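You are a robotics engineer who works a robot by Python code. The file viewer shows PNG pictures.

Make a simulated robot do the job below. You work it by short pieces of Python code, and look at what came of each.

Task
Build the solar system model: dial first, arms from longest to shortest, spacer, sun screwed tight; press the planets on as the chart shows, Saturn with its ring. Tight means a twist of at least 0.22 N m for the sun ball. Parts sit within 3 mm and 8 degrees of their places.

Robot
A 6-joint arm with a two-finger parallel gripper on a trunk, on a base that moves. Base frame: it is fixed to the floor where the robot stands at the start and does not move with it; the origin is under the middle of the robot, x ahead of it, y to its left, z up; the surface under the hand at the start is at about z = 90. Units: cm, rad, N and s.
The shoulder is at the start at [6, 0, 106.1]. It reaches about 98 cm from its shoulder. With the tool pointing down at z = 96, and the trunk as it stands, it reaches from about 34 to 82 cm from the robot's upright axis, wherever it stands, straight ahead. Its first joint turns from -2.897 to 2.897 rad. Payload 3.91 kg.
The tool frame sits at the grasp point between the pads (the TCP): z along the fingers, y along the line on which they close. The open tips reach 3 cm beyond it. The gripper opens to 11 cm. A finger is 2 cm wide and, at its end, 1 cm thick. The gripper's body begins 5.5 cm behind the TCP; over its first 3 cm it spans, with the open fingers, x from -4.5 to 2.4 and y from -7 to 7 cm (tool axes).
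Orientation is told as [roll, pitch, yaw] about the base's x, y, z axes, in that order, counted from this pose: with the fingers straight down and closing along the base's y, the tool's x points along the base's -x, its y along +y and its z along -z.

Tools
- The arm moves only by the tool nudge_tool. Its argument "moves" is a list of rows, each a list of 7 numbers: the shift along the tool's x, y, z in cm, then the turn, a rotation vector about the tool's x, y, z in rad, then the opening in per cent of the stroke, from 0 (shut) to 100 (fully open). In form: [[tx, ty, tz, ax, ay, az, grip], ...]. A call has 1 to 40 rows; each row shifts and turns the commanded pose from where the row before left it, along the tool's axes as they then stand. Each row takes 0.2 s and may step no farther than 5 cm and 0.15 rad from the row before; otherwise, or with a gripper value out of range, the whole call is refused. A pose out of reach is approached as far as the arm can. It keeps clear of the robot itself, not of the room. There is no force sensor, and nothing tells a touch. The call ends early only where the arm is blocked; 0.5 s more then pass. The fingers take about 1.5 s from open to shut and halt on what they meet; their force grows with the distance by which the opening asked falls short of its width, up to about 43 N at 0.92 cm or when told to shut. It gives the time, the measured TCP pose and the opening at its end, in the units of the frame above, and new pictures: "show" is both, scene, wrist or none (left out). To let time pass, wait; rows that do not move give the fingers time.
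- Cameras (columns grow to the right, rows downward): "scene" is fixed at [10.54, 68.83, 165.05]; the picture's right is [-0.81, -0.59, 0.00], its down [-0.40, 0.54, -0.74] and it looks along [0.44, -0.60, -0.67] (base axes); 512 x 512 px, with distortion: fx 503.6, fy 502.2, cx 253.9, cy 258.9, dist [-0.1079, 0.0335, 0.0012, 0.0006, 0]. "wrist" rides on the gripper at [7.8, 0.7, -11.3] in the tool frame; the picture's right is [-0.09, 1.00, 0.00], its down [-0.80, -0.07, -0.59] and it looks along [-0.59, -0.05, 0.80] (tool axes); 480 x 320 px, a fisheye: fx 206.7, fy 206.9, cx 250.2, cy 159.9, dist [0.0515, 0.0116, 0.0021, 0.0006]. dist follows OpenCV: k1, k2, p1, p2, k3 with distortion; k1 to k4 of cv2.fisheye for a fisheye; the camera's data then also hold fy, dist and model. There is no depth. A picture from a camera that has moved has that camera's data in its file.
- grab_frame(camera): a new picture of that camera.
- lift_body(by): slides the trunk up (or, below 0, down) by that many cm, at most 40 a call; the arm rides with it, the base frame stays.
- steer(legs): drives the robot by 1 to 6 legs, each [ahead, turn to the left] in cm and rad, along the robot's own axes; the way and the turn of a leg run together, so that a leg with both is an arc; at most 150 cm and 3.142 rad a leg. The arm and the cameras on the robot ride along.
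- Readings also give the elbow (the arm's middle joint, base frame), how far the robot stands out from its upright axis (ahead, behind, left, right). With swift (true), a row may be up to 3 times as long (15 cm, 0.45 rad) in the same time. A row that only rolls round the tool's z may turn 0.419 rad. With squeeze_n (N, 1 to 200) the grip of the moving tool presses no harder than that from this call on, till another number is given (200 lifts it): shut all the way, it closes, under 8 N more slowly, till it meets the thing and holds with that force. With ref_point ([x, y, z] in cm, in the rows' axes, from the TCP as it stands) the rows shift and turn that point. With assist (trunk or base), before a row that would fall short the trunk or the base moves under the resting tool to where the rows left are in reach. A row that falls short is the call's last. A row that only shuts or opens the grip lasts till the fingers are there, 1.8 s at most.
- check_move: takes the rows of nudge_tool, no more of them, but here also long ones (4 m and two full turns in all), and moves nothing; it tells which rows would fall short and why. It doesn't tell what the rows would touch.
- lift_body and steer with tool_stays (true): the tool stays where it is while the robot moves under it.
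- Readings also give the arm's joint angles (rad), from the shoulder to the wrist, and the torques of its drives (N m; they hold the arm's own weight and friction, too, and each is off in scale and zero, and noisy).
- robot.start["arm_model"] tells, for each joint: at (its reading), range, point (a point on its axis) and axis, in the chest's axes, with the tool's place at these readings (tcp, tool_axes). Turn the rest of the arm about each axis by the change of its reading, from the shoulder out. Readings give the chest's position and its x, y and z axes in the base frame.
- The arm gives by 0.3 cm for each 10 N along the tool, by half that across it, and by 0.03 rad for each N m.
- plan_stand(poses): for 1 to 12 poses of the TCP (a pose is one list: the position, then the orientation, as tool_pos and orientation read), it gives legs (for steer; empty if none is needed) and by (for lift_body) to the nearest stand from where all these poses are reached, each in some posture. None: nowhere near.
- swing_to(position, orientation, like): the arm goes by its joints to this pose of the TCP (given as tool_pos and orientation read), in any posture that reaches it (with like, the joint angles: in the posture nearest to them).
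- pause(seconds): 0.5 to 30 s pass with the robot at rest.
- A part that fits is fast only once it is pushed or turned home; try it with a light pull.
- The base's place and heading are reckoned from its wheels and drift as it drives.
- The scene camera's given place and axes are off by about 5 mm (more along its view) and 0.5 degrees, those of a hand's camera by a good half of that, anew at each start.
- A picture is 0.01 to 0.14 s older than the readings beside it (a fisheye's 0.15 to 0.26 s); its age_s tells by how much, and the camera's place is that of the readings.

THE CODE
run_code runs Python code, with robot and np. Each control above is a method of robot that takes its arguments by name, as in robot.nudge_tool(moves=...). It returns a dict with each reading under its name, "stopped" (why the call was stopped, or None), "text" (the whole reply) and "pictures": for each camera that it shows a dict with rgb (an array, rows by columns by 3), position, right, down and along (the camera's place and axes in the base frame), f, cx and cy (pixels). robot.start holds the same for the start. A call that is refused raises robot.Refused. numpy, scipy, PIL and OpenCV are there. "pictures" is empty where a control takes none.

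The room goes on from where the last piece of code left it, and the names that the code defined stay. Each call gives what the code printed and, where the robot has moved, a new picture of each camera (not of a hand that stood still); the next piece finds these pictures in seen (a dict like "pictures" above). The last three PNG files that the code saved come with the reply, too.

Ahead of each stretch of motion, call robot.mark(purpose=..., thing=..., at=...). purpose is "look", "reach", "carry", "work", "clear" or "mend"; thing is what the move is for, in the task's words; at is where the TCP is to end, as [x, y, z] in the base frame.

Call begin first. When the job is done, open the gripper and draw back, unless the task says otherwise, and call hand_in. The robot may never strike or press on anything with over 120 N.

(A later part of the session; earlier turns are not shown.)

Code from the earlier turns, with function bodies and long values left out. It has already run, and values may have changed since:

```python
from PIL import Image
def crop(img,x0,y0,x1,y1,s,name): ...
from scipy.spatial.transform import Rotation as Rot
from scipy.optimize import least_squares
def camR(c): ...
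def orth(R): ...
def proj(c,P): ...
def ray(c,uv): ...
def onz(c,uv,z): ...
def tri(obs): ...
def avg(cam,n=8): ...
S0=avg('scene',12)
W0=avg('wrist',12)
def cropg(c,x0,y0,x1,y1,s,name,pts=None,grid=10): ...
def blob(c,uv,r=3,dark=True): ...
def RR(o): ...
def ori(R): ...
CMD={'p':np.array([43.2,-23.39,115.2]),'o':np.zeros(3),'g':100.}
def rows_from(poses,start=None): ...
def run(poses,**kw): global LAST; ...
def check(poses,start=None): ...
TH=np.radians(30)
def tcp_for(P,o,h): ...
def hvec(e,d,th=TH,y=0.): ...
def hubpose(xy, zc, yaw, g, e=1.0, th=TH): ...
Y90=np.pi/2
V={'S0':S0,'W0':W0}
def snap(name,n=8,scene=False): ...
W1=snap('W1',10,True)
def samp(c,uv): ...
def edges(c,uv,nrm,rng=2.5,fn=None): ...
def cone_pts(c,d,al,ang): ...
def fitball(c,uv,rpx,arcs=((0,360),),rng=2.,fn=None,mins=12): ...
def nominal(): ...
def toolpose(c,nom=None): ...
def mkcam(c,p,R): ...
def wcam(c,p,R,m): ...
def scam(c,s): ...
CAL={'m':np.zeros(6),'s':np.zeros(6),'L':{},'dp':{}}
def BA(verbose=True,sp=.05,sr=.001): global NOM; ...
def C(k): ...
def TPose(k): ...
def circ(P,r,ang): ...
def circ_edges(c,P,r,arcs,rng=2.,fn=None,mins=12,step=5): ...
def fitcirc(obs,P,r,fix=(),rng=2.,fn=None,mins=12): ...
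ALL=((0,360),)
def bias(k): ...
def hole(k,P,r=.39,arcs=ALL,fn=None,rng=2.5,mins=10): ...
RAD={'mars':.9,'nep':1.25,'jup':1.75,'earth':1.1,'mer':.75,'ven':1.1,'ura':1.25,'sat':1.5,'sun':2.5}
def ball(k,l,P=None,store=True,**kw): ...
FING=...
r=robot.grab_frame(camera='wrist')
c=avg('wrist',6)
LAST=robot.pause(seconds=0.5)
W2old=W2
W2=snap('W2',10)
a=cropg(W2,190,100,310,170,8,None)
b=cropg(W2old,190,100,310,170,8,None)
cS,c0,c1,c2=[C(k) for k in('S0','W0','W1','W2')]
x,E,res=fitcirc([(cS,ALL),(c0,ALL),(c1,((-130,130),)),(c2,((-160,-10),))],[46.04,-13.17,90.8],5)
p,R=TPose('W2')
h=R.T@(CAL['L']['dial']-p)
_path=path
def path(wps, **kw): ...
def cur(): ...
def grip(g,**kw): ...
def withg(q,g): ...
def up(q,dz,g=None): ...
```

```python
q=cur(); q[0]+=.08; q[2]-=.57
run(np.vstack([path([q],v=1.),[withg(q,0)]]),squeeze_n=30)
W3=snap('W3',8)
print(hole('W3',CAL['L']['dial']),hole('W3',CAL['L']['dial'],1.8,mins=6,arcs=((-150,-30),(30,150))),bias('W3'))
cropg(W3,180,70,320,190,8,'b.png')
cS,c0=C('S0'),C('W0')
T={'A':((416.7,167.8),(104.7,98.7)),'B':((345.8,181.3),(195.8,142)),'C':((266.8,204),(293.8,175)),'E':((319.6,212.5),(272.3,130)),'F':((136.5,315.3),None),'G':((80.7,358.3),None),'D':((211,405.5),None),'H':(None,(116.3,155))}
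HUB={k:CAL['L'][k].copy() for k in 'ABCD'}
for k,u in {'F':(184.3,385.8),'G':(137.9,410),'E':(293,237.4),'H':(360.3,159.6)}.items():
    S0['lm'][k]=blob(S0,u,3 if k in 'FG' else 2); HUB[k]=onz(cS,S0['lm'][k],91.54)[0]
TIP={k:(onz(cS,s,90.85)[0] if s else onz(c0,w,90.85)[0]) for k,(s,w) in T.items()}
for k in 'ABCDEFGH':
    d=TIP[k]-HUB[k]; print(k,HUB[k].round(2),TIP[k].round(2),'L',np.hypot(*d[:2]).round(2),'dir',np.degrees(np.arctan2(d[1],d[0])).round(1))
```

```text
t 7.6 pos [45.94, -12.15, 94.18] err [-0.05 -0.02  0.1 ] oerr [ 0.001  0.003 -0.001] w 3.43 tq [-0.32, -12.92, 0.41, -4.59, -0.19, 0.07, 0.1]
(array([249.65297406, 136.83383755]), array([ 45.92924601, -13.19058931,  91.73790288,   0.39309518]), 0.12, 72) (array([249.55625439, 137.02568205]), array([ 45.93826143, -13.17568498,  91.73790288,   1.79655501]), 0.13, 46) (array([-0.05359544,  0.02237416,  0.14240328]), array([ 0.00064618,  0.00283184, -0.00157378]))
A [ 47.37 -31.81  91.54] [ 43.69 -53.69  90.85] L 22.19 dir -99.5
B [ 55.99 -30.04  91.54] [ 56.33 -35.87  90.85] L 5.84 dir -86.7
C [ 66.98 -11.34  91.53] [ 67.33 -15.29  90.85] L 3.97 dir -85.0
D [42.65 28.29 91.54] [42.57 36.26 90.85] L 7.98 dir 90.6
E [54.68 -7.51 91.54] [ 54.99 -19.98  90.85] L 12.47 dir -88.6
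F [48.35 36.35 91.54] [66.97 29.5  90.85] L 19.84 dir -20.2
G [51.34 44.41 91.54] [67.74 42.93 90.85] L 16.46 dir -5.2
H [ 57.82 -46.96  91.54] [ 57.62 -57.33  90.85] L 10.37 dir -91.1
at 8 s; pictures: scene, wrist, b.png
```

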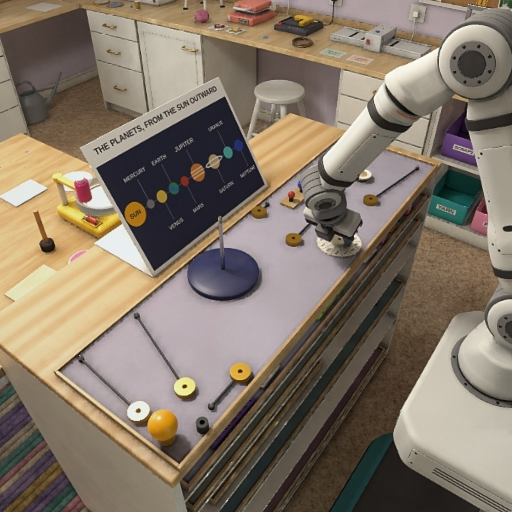

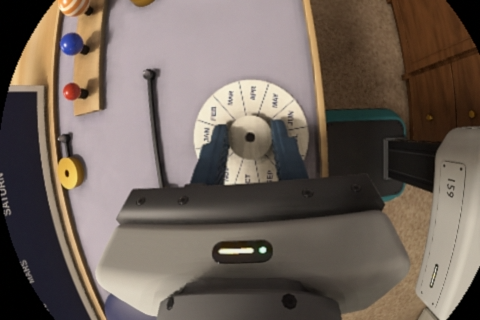

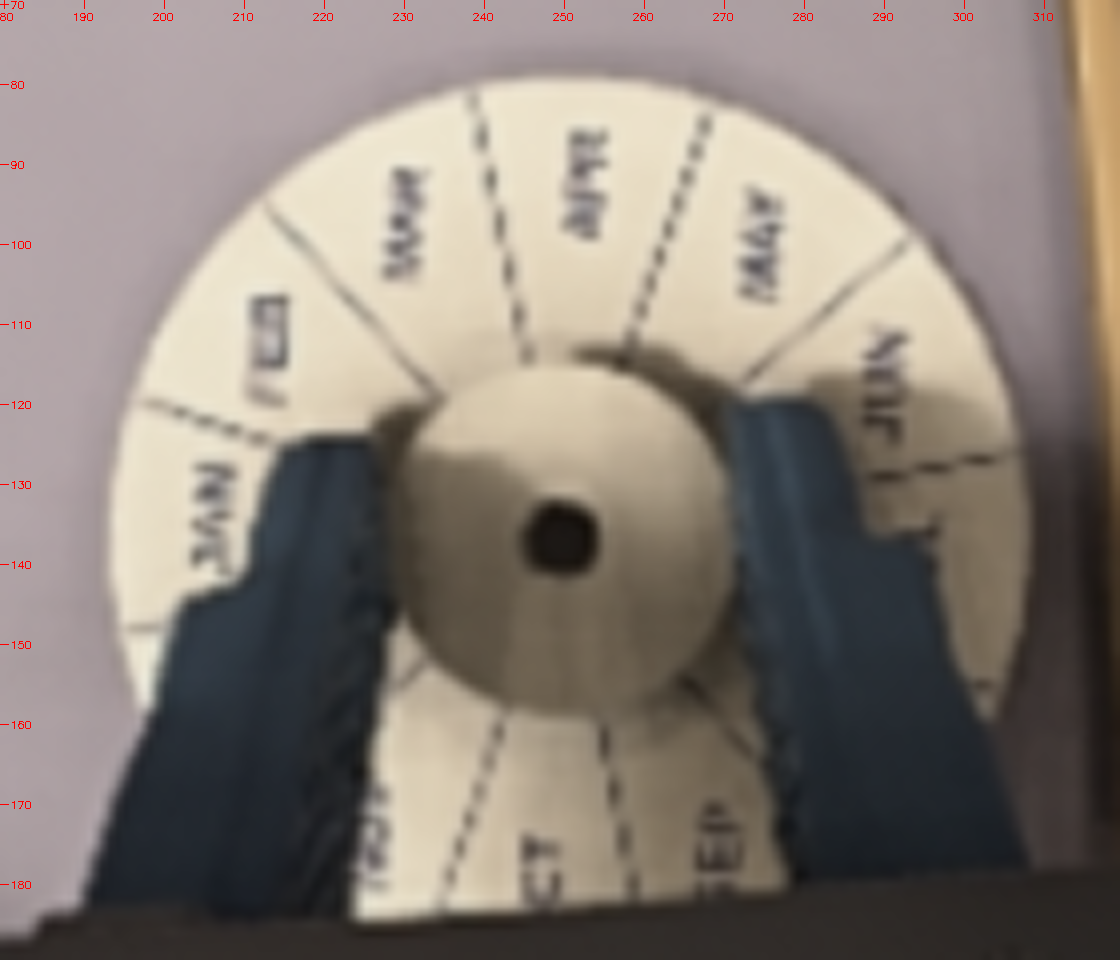

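```python
p,R=TPose('W3'); xh=hole('W3',CAL['L']['dial'])[1]; HT=R.T@(xh[:3]-p); print('hole in tool',HT.round(3))
robot.mark(purpose='carry',thing='dial',at=[60.7,11.3,96.0])
q0=cur(); via=hubpose((51.5,9.5),108.5,Y90,0)
run(path([up(q0,6),via],blend=4))
W4=snap('W4',10,True); print(bias('W4'))
c=C('W4'); pr=np.vstack([proj(c,[[60.72,10.28,105.7],[60.72,10.28,92.3]]),proj(c,np.array(list(CAL['L'].values())))]); print(pr.round(1))
cropg(W4,0,0,480,200,3,'a.png',pr,grid=20); cropg(W4,110,70,270,190,8,'b.png',pr)
```

```text
hole in tool [-0.31   0.007  2.698]
t 10.0 pos [51.62, 10.56, 111.56] err [ 0.12  0.06 -0.04] oerr [ 0.002  0.003 -0.001] w 3.43 tq [0.26, -16.15, 0.44, -7.79, -0.55, 0.43, -0.04]
(array([0.08282044, 0.08809188, 0.02824322]), array([ 0.00175901,  0.00272294, -0.00189033]))
[[165.1 152. ]
 [200.3 145.7]
 [180.2 -10.2]
 [180.3 -30.4]
 [275.7   9.5]
 [258.6 -59. ]
 [217.4 -49.1]
 [163.3  34.2]
 [310.2 236.3]]
at 10 s; pictures: scene, wrist, a.png, b.png
```

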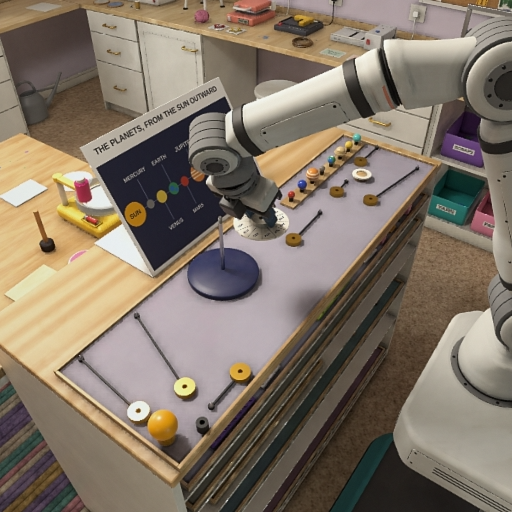

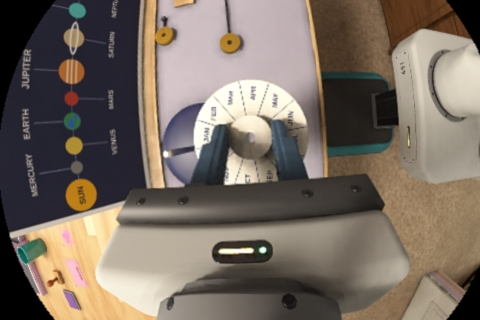

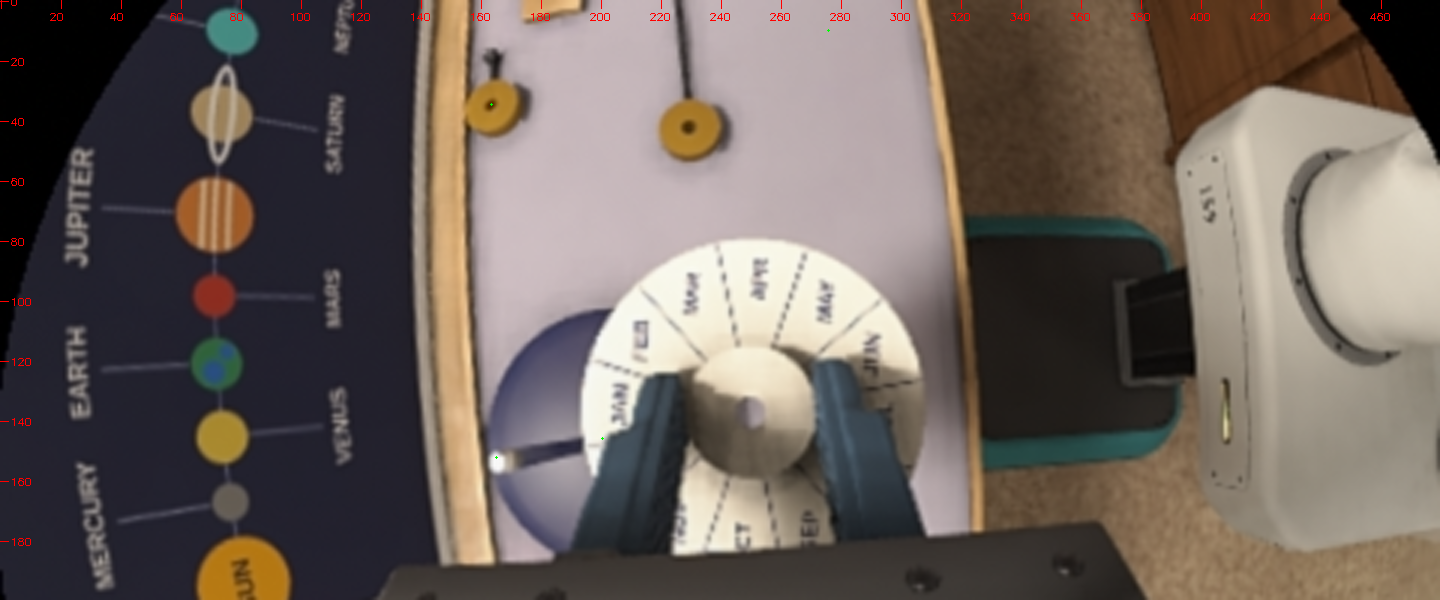

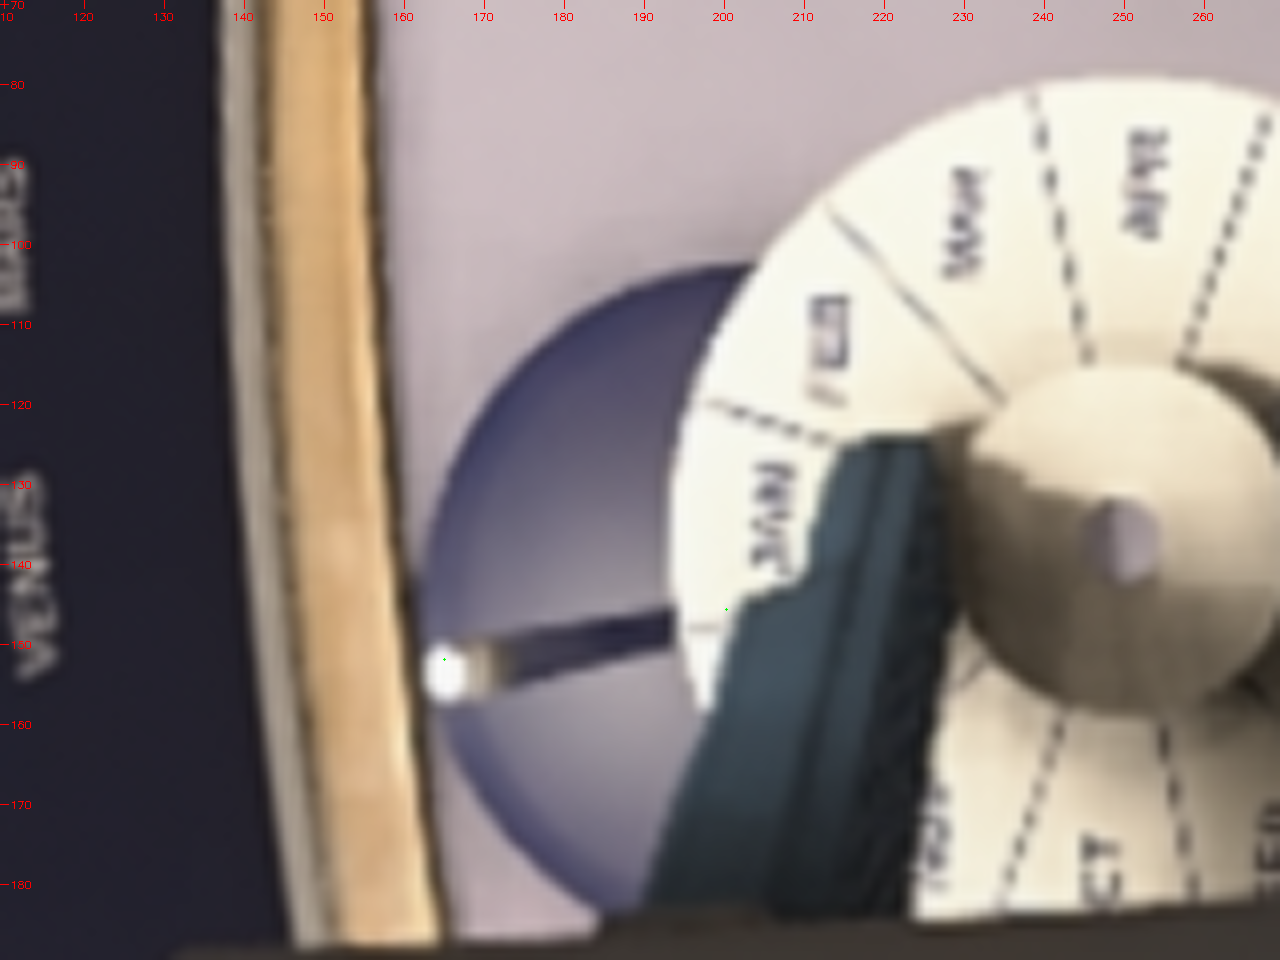

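```python
W4['lm']={'C':blob(W4,(163.4,34.4),2),'E':blob(W4,(229.2,42),3)}; print(W4['lm'])
BA(1)
def cyl_edges(c,xy,r,z0,z1,n=25,rng=2.,mins=8):
    zs=np.linspace(z0,z1,n); d=np.array(xy)-c['position'][:2]; d/=np.linalg.norm(d); s=np.array([-d[1],d[0],0]); A=np.c_[np.tile(xy,(n,1)),zs]; out=[]
    for sg in(-1,1):
        p=proj(c,A+sg*r*s); t=proj(c,A+sg*r*s+[0,0,.05])-p; nn=np.stack([t[:,1],-t[:,0]],1); nn/=np.linalg.norm(nn,axis=1)[:,None]
        e,st_=edges(c,p,nn,rng); out.append(e[(st_>mins)&np.isfinite(e[:,0])])
    return out
def fitcyl(obs,xy,r,rng=1.8):
    x=np.r_[xy,r]
    for it in range(3):
        E=[(c,cyl_edges(c,x[:2],x[2],z0,z1,rng=rng if it==0 else 1.1)) for c,z0,z1 in obs]
        def f(y,rep=False):
            o=[]
            for c,es in E:
                d=y[:2]-c['position'][:2]; oo=[]
                for sg,e in zip((-1,1),es):
                    if not len(e): continue
                    rs=ray(c,e); hn=np.linalg.norm(rs[:,:2],axis=1); h=rs[:,:2]/hn[:,None]
                    oo.append(((d[0]*h[:,1]-d[1]*h[:,0])-sg*y[2])*c['f']*hn/np.linalg.norm(d))
                if rep: print([(len(a),round(np.median(a),2)) for a in oo])
                o+=oo
            return np.concatenate(o)
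        o=least_squares(f,x,loss='cauchy',f_scale=.25); x=o.x
    f(x,True); return x
cS,c0,c4=C('S0'),C('W0'),C('W4')
x=fitcyl([(cS,93,104.5),(c0,93,104.5),(c4,97,104)],[60.75,10.4],.37); print('shaft',x.round(3))
print(fitcirc([(c4,ALL)],onz(c4,(165.2,153.8),105.7)[0],.33,fix=(2,))[0])
for nm,c,u in (('W4',c4,(165.2,153.8)),('S0',cS,(219.4,217.6)),('W0',c0,(433.3,187.3))):
    r_=ray(c,u)[0]; t=(x[:2]-c['position'][:2])@r_[:2]/(r_[:2]@r_[:2]); print(nm,(c['position']+t*r_).round(2))
a=cropg(S0,208,208,232,236,24,None,proj(cS,circ([*x[:2],105.6],x[2],np.linspace(0,6.28,12))),5); b=cropg(W0,420,170,444,198,24,None,proj(c0,circ([*x[:2],105.6],x[2],np.linspace(0,6.28,12))),5); d=cropg(W4,157,140,181,168,24,None,proj(c4,circ([*x[:2],105.6],x[2],np.linspace(0,6.28,12))),5)
Image.fromarray(np.hstack([a,b,d])).save('a.png'); SH=x
```

```text
{'C': array([163.0610041 ,  34.52652588]), 'E': array([228.99470826,  41.9341493 ])}
S0 {} rms 0.05
W0 {} rms 0.09
W1 {} rms 0.07
W2 {} rms 0.04
W4 {} rms 0.02
fing [[-0.3, 0.0], [-0.3, 0.1], [0.0, 0.4], [0.2, 0.2], [0.2, -0.3], [0.5, 0.3], [0.4, -0.0], [-0.1, -0.6], [-0.0, -0.4], [0.2, 0.3], [-0.1, -0.0], [-0.3, -0.5]]
cost 13.5 m [ 0.3754  0.1189 -0.4622  0.0041  0.0008  0.0018] [0.0703 0.0342 0.1098 0.0018 0.0018 0.0019] 
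s [-0.112  -0.5772 -0.3067  0.0057 -0.0031 -0.0045] fing [0.92 2.97 0.04]
dp {'W0': [-0.01, -0.05, 0.02], 'W1': [-0.03, 0.05, -0.03], 'W2': [0.05, 0.01, 0.02], 'W4': [-0.01, -0.01, 0.0]}
mars [ 63.14 -19.57  93.05] [0.09 0.06 0.14]
nep [ 63.15 -24.58  93.35] [0.09 0.07 0.14]
dial [ 46.   -13.16  91.68] [0.04 0.04 0.13]
A [ 47.39 -31.83  91.5 ] [0.07 0.07 0.13]
B [ 56.03 -30.06  91.49] [0.07 0.07 0.13]
C [ 67.03 -11.32  91.49] [0.08 0.06 0.13]
D [42.65 28.38 91.49] [0.11 0.13 0.13]
E [54.69 -7.46 91.49] [0.06 0.06 0.13]
[(25, np.float64(-0.24)), (24, np.float64(-0.07))]
[(23, np.float64(-0.03)), (25, np.float64(-0.13))]
[(25, np.float64(0.05)), (25, np.float64(0.05))]
shaft [60.712 10.434  0.378]
[ 60.74167279  10.45710695 105.7          0.3390445 ]
W4 [ 60.71  10.46 105.74]
S0 [ 60.74  10.45 105.68]
W0 [ 60.73  10.42 105.43]
at 10 s; pictures: a.png
```

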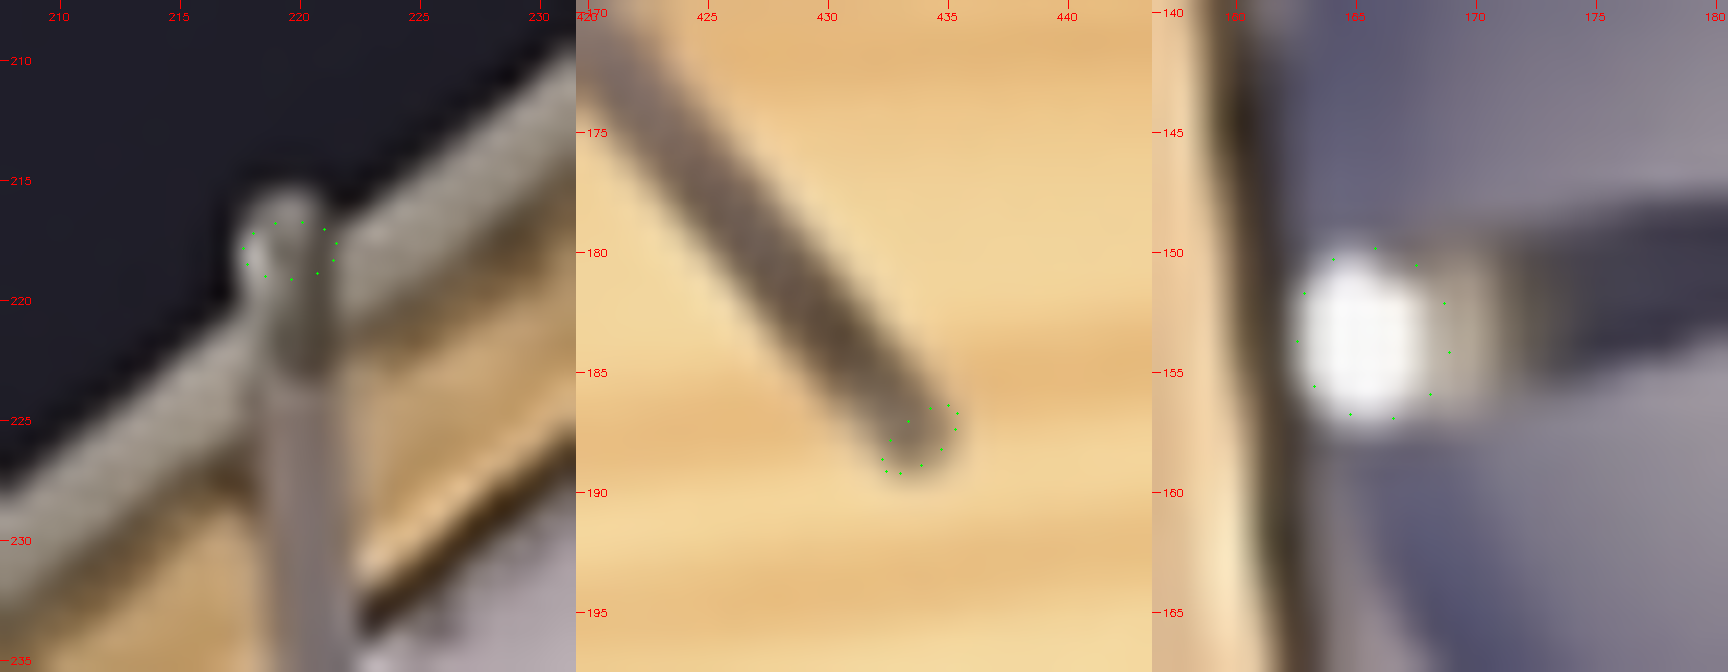

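```python
p,R=TPose('W3'); xh=hole('W3',CAL['L']['dial'])[1]; HT=R.T@(xh[:3]-p); print('hole in tool',HT.round(3), proj(C('W3'),xh[:3]))
p,R=TPose('W4'); print(hole('W4',p+R@HT,1.8,mins=6,arcs=((-150,-30),(30,150)))[:2],p+R@HT)
o=np.array([0,TH,Y90]); q=np.r_[tcp_for([60.71,10.44,107.7],o,HT),o,0]
run(path([up(q,.8),q],v=3,blend=1.5))
W5=snap('W5',12,True); print(bias('W5'))
c=C('W5'); p,R=TPose('W5'); Ph=p+R@HT; print('hole at',Ph.round(3))
an=np.linspace(0,6.28,16)
pr=np.vstack([proj(c,circ([60.71,10.44,105.7],.38,an))])
cropg(W5,235,122,265,152,30,'a.png',pr,5); cropg(V['SW5'],190,180,260,250,12,'b.png')
```

```text
hole in tool [-0.339  0.003  2.744] [[249.65302492 136.8338356 ]]
(array([249.66032056, 136.99242852]), array([ 51.57505729,   9.50086309, 109.08466189,   1.80286736])) [ 51.57465214   9.48795865 109.08466189]
t 11.7 pos [60.86, 11.34, 110.05] err [ 0.15 -0.18 -0.2 ] oerr [ 0.001  0.003 -0.001] w 3.43 tq [-0.17, -20.62, 0.31, -7.79, -0.49, 0.39, 0.02]
(array([ 0.20500207, -0.17433506, -0.1403351 ]), array([ 0.00105065,  0.00384867, -0.00043109]))
hole at [ 60.912  10.256 107.564]
at 12 s; pictures: scene, wrist, a.png, b.png
```

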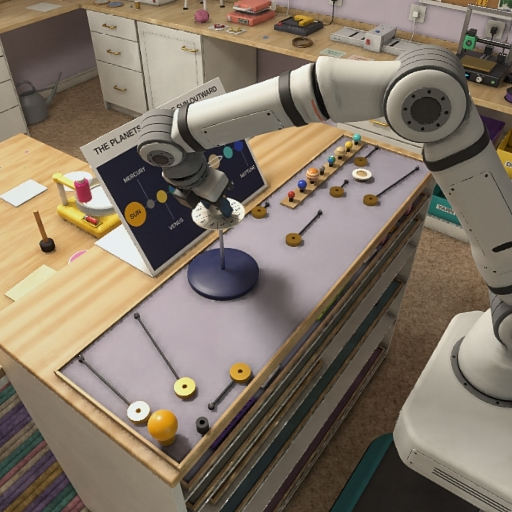

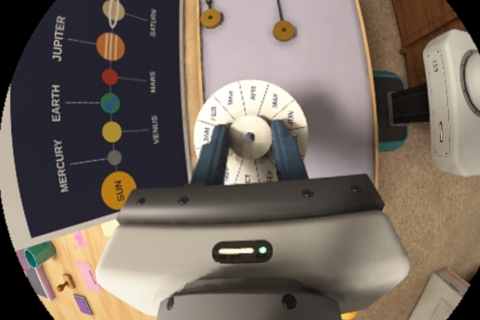

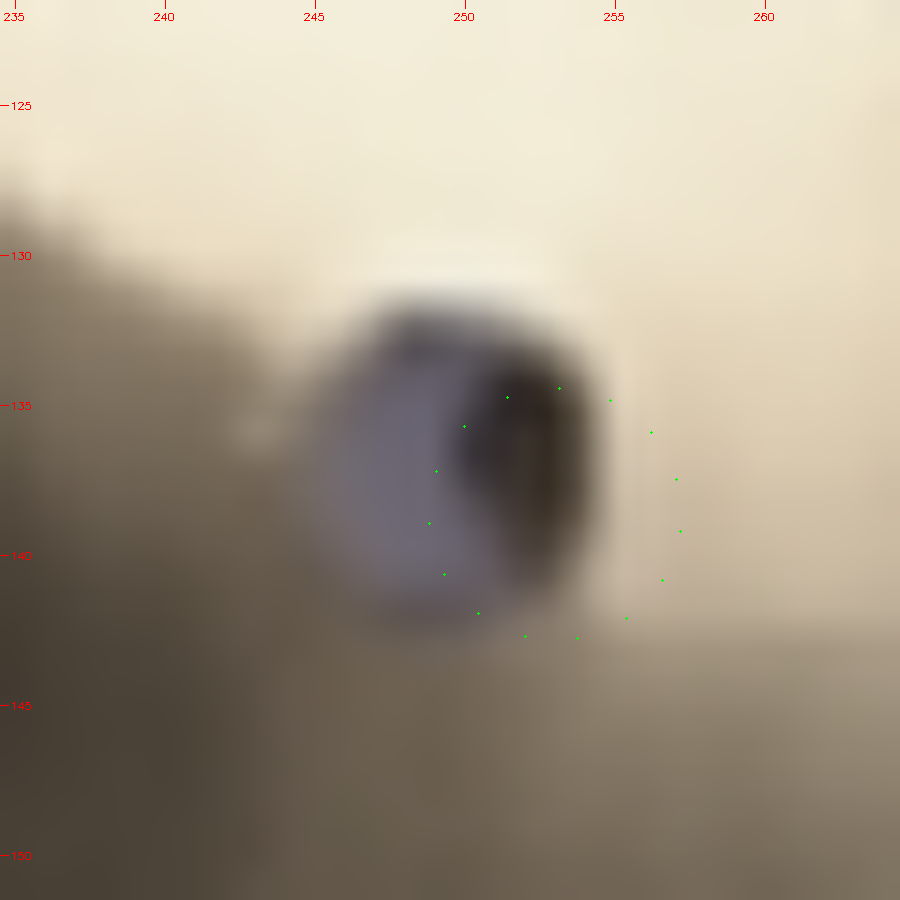

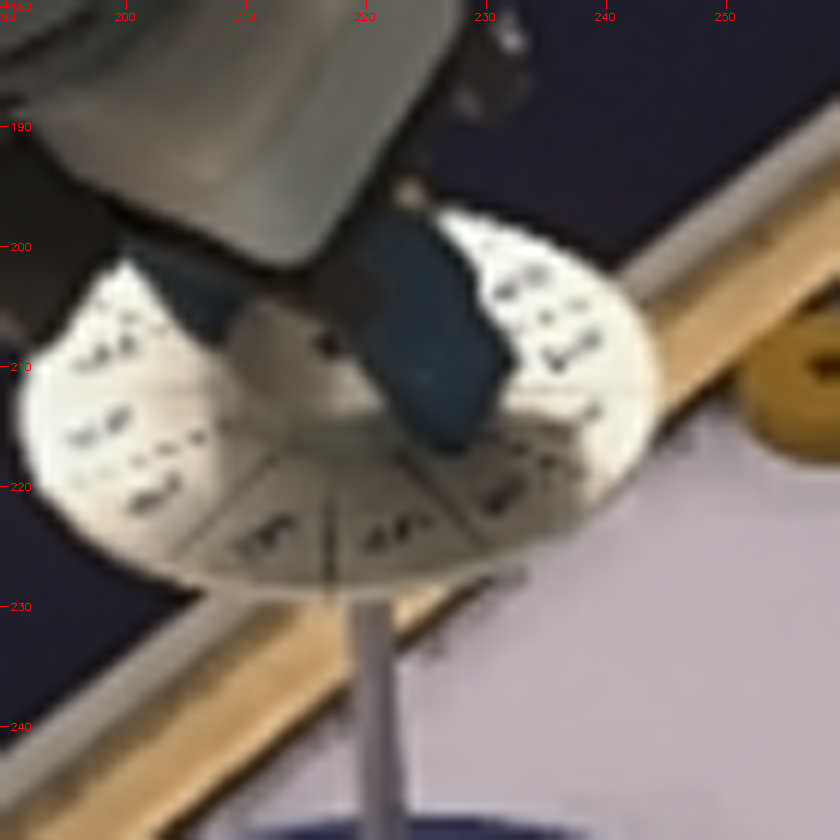

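```python
W5['lm']={'C':blob(W5,proj(C('W5'),CAL['L']['C'])[0],2),'E':blob(W5,proj(C('W5'),CAL['L']['E'])[0],3)}; print(W5['lm'],proj(C('W5'),[CAL['L']['C'],CAL['L']['E']]))
c=C('W5'); p,R=TPose('W5'); Ph=p+R@HT
s=onz(c,(253.6,137.8),105.6)[0]; print('shaft seen at',s.round(2),'aligned px',proj(c,[Ph[0],Ph[1],105.6]))
tgt=(s[:2]+np.array([60.71,10.44]))/2
q=cur(); q[:2]+=tgt-Ph[:2]; q[2]-=.25; print(q[:3]-cur()[:3])
run(path([q],v=1))
LAST=robot.pause(seconds=.5)
W6=snap('W6',12); print(bias('W6'))
c=C('W6'); p,R=TPose('W6'); Ph=p+R@HT; print('hole at',Ph.round(3))
a=cropg(W6,235,122,265,152,24,None,proj(c,circ([60.71,10.44,105.7],.38,an)),5); b=cropg(W6,235,122,265,152,24,None,proj(c,circ([Ph[0],Ph[1],105.7],.38,an)),5)
Image.fromarray(np.hstack([a,b])).save('a.png')
```

```text
{'C': array([209.78371855,  16.90641794]), 'E': array([283.408518  ,  29.14688336])} [[209.492933    17.41089823]
 [283.34649657  29.77492067]]
shaft seen at [ 60.65  10.37 105.6 ] aligned px [[250.6764884  136.77283187]]
[-0.22974418  0.14847705 -0.25      ]
t 12.3 pos [60.52, 11.66, 109.92] err [ 0.04 -0.01 -0.08] oerr [ 0.001  0.003 -0.001] w 3.43 tq [-0.06, -20.75, 0.37, -7.91, -0.55, 0.36, 0.02]
(array([ 0.03410693, -0.05233033, -0.01924576]), array([ 0.00113642,  0.00270072, -0.00075977]))
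hole at [ 60.51   10.529 107.434]
at 13 s; pictures: scene, wrist, a.png
```

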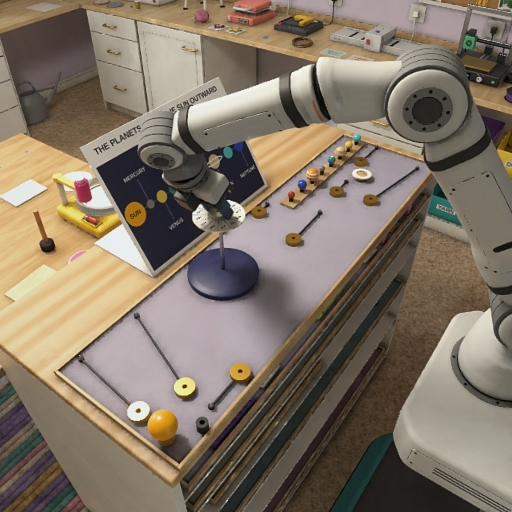

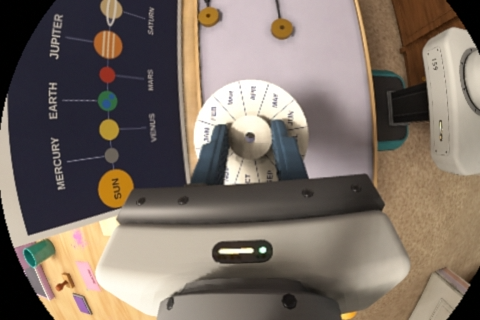

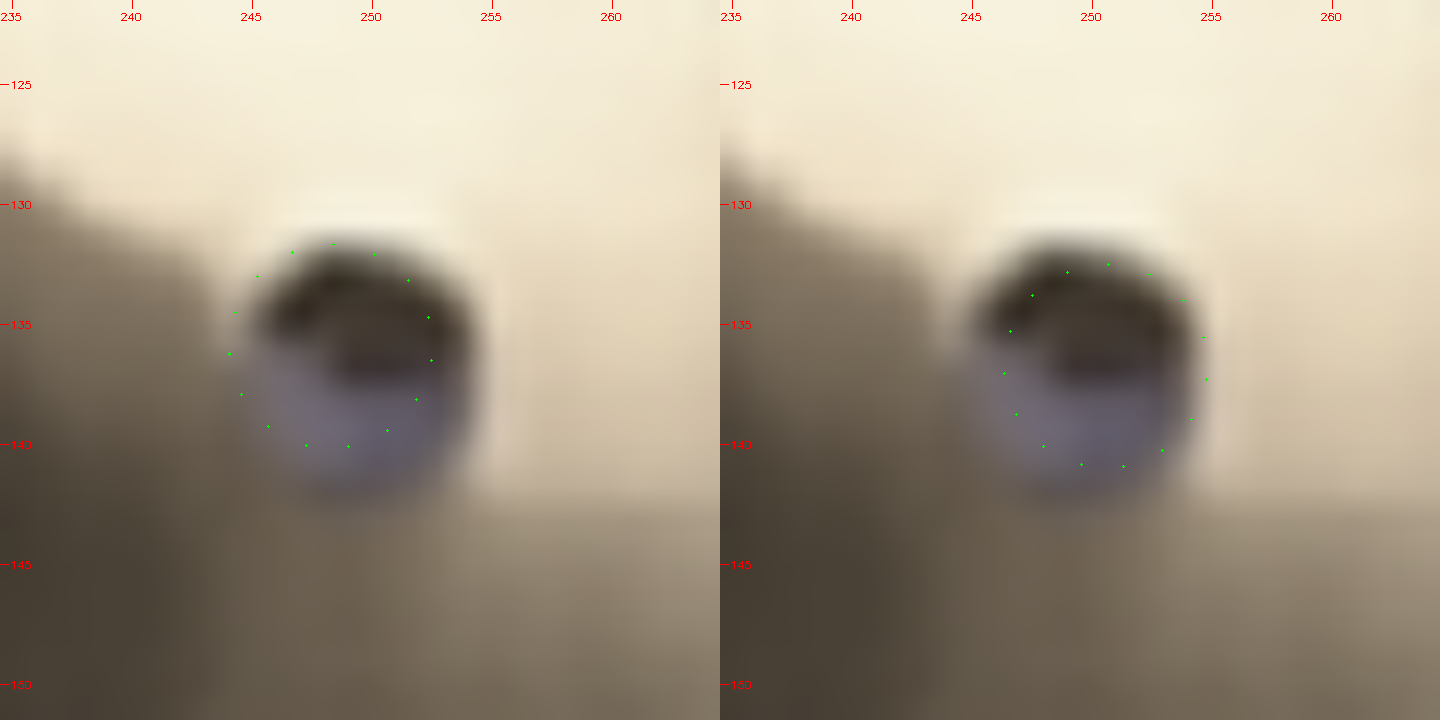

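```python
def disc2d(c,uv,rpx,rng=2.5):
    uv=np.array(uv,float); ang=np.radians(np.arange(0,360,6)); n=np.stack([np.cos(ang),np.sin(ang)],1); p=uv+rpx*n
    for it in range(3):
        e,s=edges(c,p,n,rng if it==0 else 1.3); ok=(s>12)&np.isfinite(e[:,0])
        def mod(x): return x[2]+x[3]*np.cos(2*ang)+x[4]*np.sin(2*ang)
        def f(x):
            d=e[ok]-x[:2]; a=np.arctan2(d[:,1],d[:,0]); return np.hypot(*d.T)-(x[2]+x[3]*np.cos(2*a)+x[4]*np.sin(2*a))
        o=least_squares(f,np.r_[uv,rpx,0,0],loss='cauchy',f_scale=.25); uv=o.x[:2]; p=uv+mod(o.x)[:,None]*n
    return uv,o.x[2],np.median(abs(o.fun)),ok.sum()
for k,L in {'W4':{'cmars':((71.3,98.5),7),'cven':((74,145.3),8.7),'cmer':((76.6,167),6)},'W5':{'cmars':((109.5,77),8),'cven':((111.5,131),10),'cmer':((114,157.5),7)},'W6':{'cmars':((107,75),8),'cven':((109,129.5),10),'cmer':((111.5,155.5),7)}}.items():
    V[k].setdefault('lm',{})
    for l,(u,r_) in L.items():
        d=disc2d(V[k],u,r_); V[k]['lm'][l]=d[0]; print(k,l,d)
for l,u,r_ in (('cmars',(184.7,181),4.3),('cven',(161.8,196.4),5.7),('cmer',(150.7,203.8),4.2)):
    d=disc2d(S0,u,r_,1.5); print(l,d); S0['lm'][l]=d[0]
for l,r_ in (('C',2),('E',3)): W6['lm'][l]=blob(W6,proj(C('W6'),CAL['L'][l])[0],r_)
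BA(1,sp=.07)
for k in('W5','W6'):
    p,R=TPose(k); print(k,'hole',(p+R@HT).round(3),bias(k),proj(C(k),[[60.71,10.44,105.7],[60.71,10.44,93]]).round(1))
x=fitcyl([(C('S0'),93,104.5),(C('W0'),93,104.5),(C('W4'),97,104)],[60.75,10.4],.37); print('shaft',x.round(3))
np.set_printoptions(linewidth=220,suppress=True)
f=W6['rgbf']; print(np.arange(243,257)); print(f[130:145,243:257].mean(2).round().astype(int)); print((f[130:145,243:257,2]-f[130:145,243:257,0]).round().astype(int))
```

```text
W4 cmars (array([70.97412109, 98.1330862 ]), np.float64(6.973269452302088), np.float64(0.0282975943144117), np.int64(60))
W4 cven (array([ 73.64445928, 145.18861926]), np.float64(8.663103083749121), np.float64(0.025652297074766572), np.int64(60))
W4 cmer (array([ 76.38408618, 166.87890805]), np.float64(6.160189141106138), np.float64(0.020040233428560317), np.int64(60))
W5 cmars (array([109.48087392,  76.48814984]), np.float64(7.92182319913914), np.float64(0.03204481939181569), np.int64(60))
W5 cven (array([111.43724979, 131.39536992]), np.float64(10.039805611352989), np.float64(0.052194815761869684), np.int64(60))
W5 cmer (array([114.13031033, 157.15437101]), np.float64(7.242491832071094), np.float64(0.03592765077695992), np.int64(60))
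W6 cmars (array([106.85698821,  74.3637492 ]), np.float64(7.929191647161616), np.float64(0.0309062240166309), np.int64(60))
W6 cven (array([108.65609857, 129.19255746]), np.float64(10.097900825426217), np.float64(0.046100374033796854), np.int64(60))
W6 cmer (array([111.20818122, 154.99030791]), np.float64(7.246111124058576), np.float64(0.03831795046269093), np.int64(60))
cmars (array([184.26521619, 180.59164402]), np.float64(4.407034479782953), np.float64(0.06265192519179053), np.int64(60))
cven (array([161.35768973, 196.00237896]), np.float64(5.686148356551655), np.float64(0.07295706667854018), np.int64(60))
cmer (array([150.21877132, 203.44329614]), np.float64(4.213205964434572), np.float64(0.045524100350430974), np.int64(60))
S0 {} rms 0.05
W0 {} rms 0.09
W1 {} rms 0.07
W2 {} rms 0.04
W4 {} rms 0.04
W5 {} rms 0.04
W6 {} rms 0.07
fing [[-0.3, 0.1], [-0.3, 0.2], [-0.0, 0.4], [0.2, 0.1], [0.1, -0.2], [0.5, 0.3], [0.4, -0.0], [-0.1, -0.6], [-0.0, -0.4], [0.2, 0.3], [-0.1, -0.0], [-0.3, -0.5]]
cost 16.9 m [ 0.3723  0.1445 -0.4612  0.0035  0.0013  0.001 ] [0.07   0.0351 0.1134 0.0018 0.0019 0.0018] 
s [ 0.0758 -0.8634 -0.7541  0.0041 -0.0041 -0.0046] fing [0.92 2.99 0.04]
dp {'W0': [-0.01, -0.05, 0.01], 'W1': [-0.05, 0.05, -0.05], 'W2': [0.05, 0.0, 0.03], 'W4': [-0.03, -0.1, -0.03], 'W5': [-0.02, 0.04, 0.04], 'W6': [0.06, 0.08, 0.01]}
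mars [ 63.03 -19.58  93.14] [0.08 0.06 0.14]
nep [ 63.05 -24.58  93.43] [0.09 0.07 0.14]
dial [ 45.97 -13.18  91.76] [0.04 0.05 0.14]
A [ 47.34 -31.79  91.59] [0.07 0.08 0.13]
B [ 55.95 -30.03  91.59] [0.07 0.07 0.13]
C [ 66.93 -11.37  91.57] [0.06 0.06 0.13]
D [42.64 28.2  91.59] [0.1  0.11 0.13]
E [54.62 -7.52 91.59] [0.05 0.05 0.13]
cmars [ 78.98   0.47 101.73] [0.14 0.09 0.19]
cven [ 78.98   7.83 101.73] [0.12 0.07 0.17]
cmer [ 78.98  11.2  101.73] [0.12 0.07 0.17]
W5 hole [ 60.887  10.292 107.601] (array([ 0.18073669, -0.13816773, -0.10351791]), array([ 0.00104607,  0.00376463, -0.00065587])) [[252.7 138.3]
 [255.5 137.5]]
W6 hole [ 60.563  10.607 107.442] (array([ 0.08536977,  0.0248372 , -0.01050757]), array([ 0.00079052,  0.00263791, -0.00068483])) [[248.8 135.1]
 [253.2 135.5]]
[(24, np.float64(-0.33)), (24, np.float64(-0.15))]
[(24, np.float64(-0.09)), (25, np.float64(-0.18))]
[(25, np.float64(0.05)), (25, np.float64(0.07))]
shaft [60.628 10.317  0.376]
[243 244 245 246 247 248 249 250 251 252 253 254 255 256]
[[218 219 223 228 231 234 235 235 235 234 230 225 224 224]
 [205 210 220 226 224 220 221 224 227 230 230 224 220 220]
 [187 202 213 205 168 127 123 139 158 188 214 220 217 215]
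 [159 186 183 149  99  58  56  72  87 117 157 197 213 211]
 [135 163 141  89  51  50  54  56  55  62  94 153 207 209]
 [124 144 113  69  52  62  59  58  56  53  60 114 197 204]
 [115 130 116  95  84  77  59  56  57  59  62 105 185 198]
 [106 109 109 107 101  85  62  57  58  64  74 113 182 197]
 [101 100 104 108 108 102  91  87  87  87  86 117 182 193]
 [ 95  94 100 108 110 109 105  98  98  95  94 125 185 192]
 [ 90  89  95 102 107 108 104  97  97  96 106 141 187 189]
 [ 86  86  90  95  99  99  96  92  94  98 117 152 181 181]
 [ 84  84  88  91  91  87  87  89  95 104 120 143 163 168]
 [ 81  83  87  92  93  93  94  98 102 111 122 133 142 147]
 [ 79  85  88  91  95  95  95  99 104 110 120 129 135 138]]
[[-40 -39 -38 -34 -31 -27 -25 -25 -26 -28 -31 -34 -36 -36]
 [-40 -40 -38 -34 -29 -24 -21 -22 -24 -27 -31 -35 -37 -38]
 [-40 -39 -36 -32 -26 -21 -18 -19 -22 -26 -31 -36 -39 -40]
 [-38 -37 -33 -28 -22 -19 -17 -18 -21 -24 -29 -35 -39 -41]
 [-35 -33 -28 -22 -19 -18 -17 -17 -18 -21 -25 -32 -38 -42]
 [-32 -29 -22 -16 -15 -16 -17 -17 -16 -17 -21 -28 -36 -41]
 [-29 -25 -17 -10 -10 -13 -14 -14 -14 -13 -16 -24 -34 -40]
 [-27 -22 -14  -6  -4  -6  -7  -7  -7  -7 -11 -20 -32 -39]
 [-26 -22 -14  -5   0   1   1   1   2   1  -5 -17 -30 -39]
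 [-26 -22 -16  -7   0   5   6   7   7   5  -3 -17 -31 -39]
 [-25 -24 -19 -12  -4   3   6   7   7   2  -7 -21 -33 -39]
 [-25 -25 -23 -18 -11  -4   0   2   0  -6 -16 -26 -35 -39]
 [-25 -25 -25 -22 -18 -13  -9  -9 -12 -18 -24 -31 -36 -38]
 [-24 -25 -26 -26 -24 -21 -20 -20 -22 -26 -30 -33 -35 -36]
 [-23 -24 -26 -27 -26 -26 -25 -26 -28 -30 -32 -33 -34 -34]]
at 13 s; pictures: none, as the robot has not moved
```

```python
SH=np.array([60.628,10.317])
p,R=TPose('W3'); xh=hole('W3',CAL['L']['dial'])[1]; HT=R.T@(xh[:3]-p); print(HT)
CH={'cmars':1.0,'cven':1.25,'cmer':.9}
def locate(k,ls,verbose=True,sp=.08,sr=.001):
    # refine the pose of view k from known landmarks
    c=V[k]; c.setdefault('lm',{}); cc=C(k)
    for l in ls:
        P=CAL['L'][l]; u=proj(cc,P)[0]; d=np.linalg.norm(P-cc['position'])
        try:
            if l in CH: 
                rp=np.linalg.norm(proj(cc,P+[0,CH[l],0])[0]-u); x=disc2d(c,u,rp)
                if x[2]<.12 and x[3]>45: c['lm'][l]=x[0]
                else: print('skip',l,x)
            elif l in RAD: ball(k,l)
            else: c['lm'][l]=blob(c,u,int(round(.4/d*207+.6)))
        except Exception as ex: print('fail',l,ex)
    p,R=toolpose(c); ls=[l for l in c['lm'] if l in CAL['L']]
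    def f(d):
        e=proj(wcam(c,p+d[:3],Rot.from_rotvec(d[3:]).as_matrix()@R,CAL['m']),[CAL['L'][l] for l in ls])-np.array([c['lm'][l] for l in ls])
        return np.r_[e.ravel()/.12,d[:3]/sp,d[3:]/sr]
    o=least_squares(f,np.zeros(6),x_scale=[1,1,1,.01,.01,.01]); CAL['dp'][k]=o.x
    if verbose: print(k,'dp',o.x[:3].round(2),'res',(o.fun[:-6]*.12).round(1),'true-cmd',bias(k)[0].round(2),bias(k)[1].round(3))
p,R=TPose('W6'); Ph=p+R@HT
q=cur(); q[:2]+=SH-Ph[:2]; q[2]-=.25; print(q[:3]-cur()[:3])
run(path([q],v=1))
W7=snap('W7',12); locate('W7',['cmars','cven','cmer','C','E'])
c=C('W7'); p,R=TPose('W7'); Ph=p+R@HT; print('hole at',Ph.round(3),'off',(Ph[:2]-SH).round(3))
cropg(W7,235,122,265,152,24,'a.png',proj(c,circ([*SH,105.6],.38,an)),5)
```

```text
[-0.29199441  0.00954573  2.67787344]
[ 0.07174792 -0.28179219 -0.25      ]
t 13.5 pos [60.71, 11.44, 109.78] err [0.15 0.06 0.03] oerr [ 0.001  0.003 -0.001] w 3.43 tq [-0.15, -20.63, 0.19, -7.86, -0.57, 0.4, 0.02]
W7 dp [-0.01  0.15  0.16] res [-0.   0.1 -0.   0.  -0.   0.  -0.  -0.   0.1 -0. ] true-cmd [0.12 0.19 0.18] [ 0.001  0.003 -0.001]
hole at [ 60.657  10.485 107.459] off [0.029 0.168]
at 13 s; pictures: scene, wrist, a.png
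```

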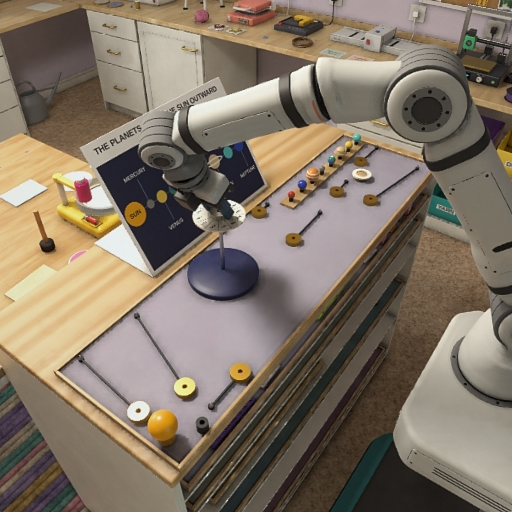

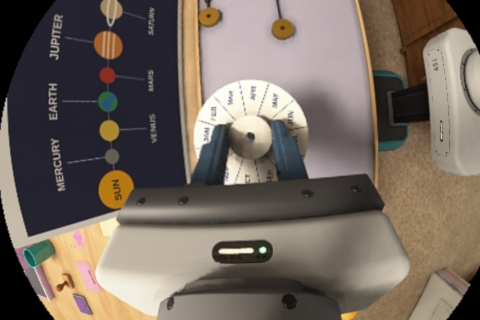

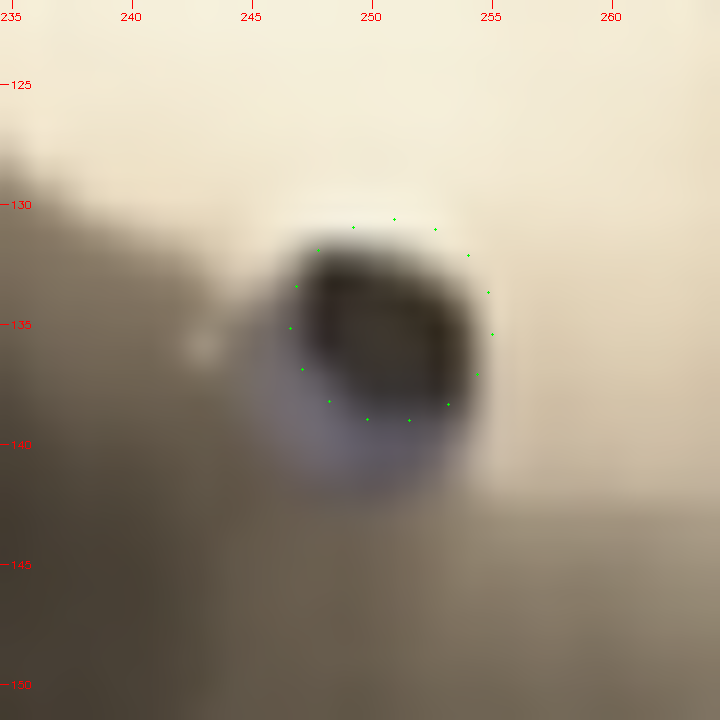

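```python
_snap=snap
def snap(name,n=10,scene=False,wait=.5):
    global LAST
    if wait: LAST=robot.pause(seconds=wait)
    return _snap(name,n,scene)
V['W7']['lm']={}
W8=snap('W8',12); print(LAST['tool_pos'],LAST['joint torques']); locate('W8',['cmars','cven','cmer','C','E'])
c=C('W8'); p,R=TPose('W8'); Ph=p+R@HT; print('hole at',Ph.round(3),'off',(Ph[:2]-SH).round(3))
cropg(W8,235,122,265,152,24,'a.png',proj(c,circ([*SH,105.6],.38,an)),5)
```

```text
[60.71, 11.47, 109.8] [-0.16, -20.24, 0.38, -7.96, -0.58, 0.44, 0.0]
W8 dp [-0.02 -0.03  0.06] res [-0.  0.  0. -0. -0.  0. -0. -0.  0.  0.] true-cmd [0.11 0.06 0.09] [ 0.001  0.003 -0.002]
hole at [ 60.652  10.348 107.374] off [0.024 0.031]
at 14 s; pictures: scene, wrist, a.png
```

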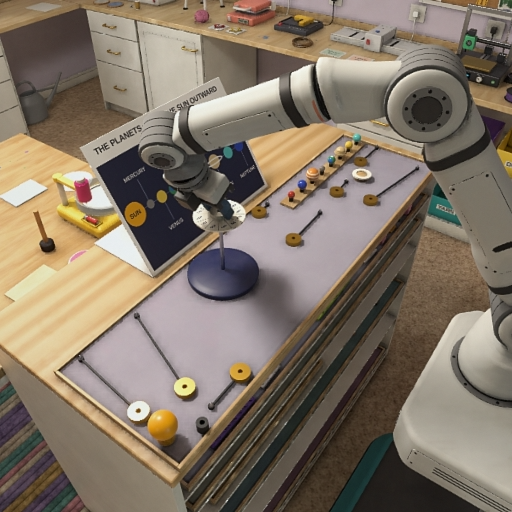

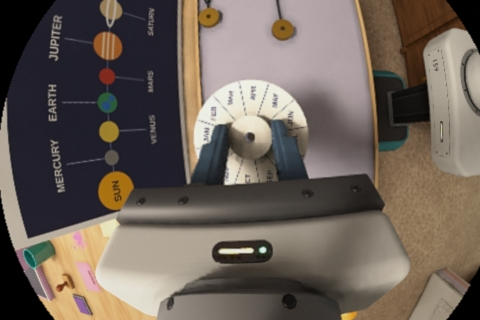

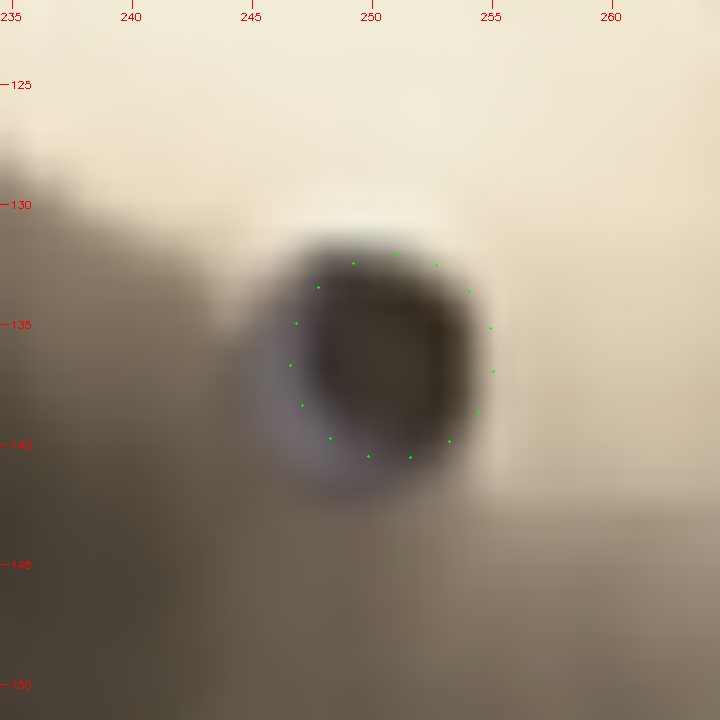

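```python
q=cur(); q[0]-=.04; q[1]-=.03; q[2]-=2.2
run(path([q],v=.5,acc=1))
W9=snap('W9',8,True); locate('W9',['cmars','cven','cmer','C','E'])
c=C('W9'); p,R=TPose('W9'); Ph=p+R@HT; print('hole at',Ph.round(3),'off',(Ph[:2]-SH).round(3))
cropg(W9,215,105,285,170,12,'a.png',proj(c,circ([*SH,105.6],.38,an)),5); cropg(V['SW9'],180,190,265,305,8,'b.png')
```

```text
t 15.5 pos [60.58, 11.16, 107.49] err [ 0.06 -0.19 -0.06] oerr [ 0.001  0.003 -0.001] w 3.43 tq [-0.24, -19.94, 0.45, -7.93, -0.51, 0.54, 0.05]
W9 dp [-0.06  0.11  0.03] res [-0.  -0.   0.   0.  -0.   0.   0.  -0.   0.   0.1] true-cmd [ 0.06 -0.01  0.01] [ 0.001  0.003 -0.002]
hole at [ 60.566  10.25  105.091] off [-0.062 -0.067]
at 16 s; pictures: scene, wrist, a.png, b.png
```

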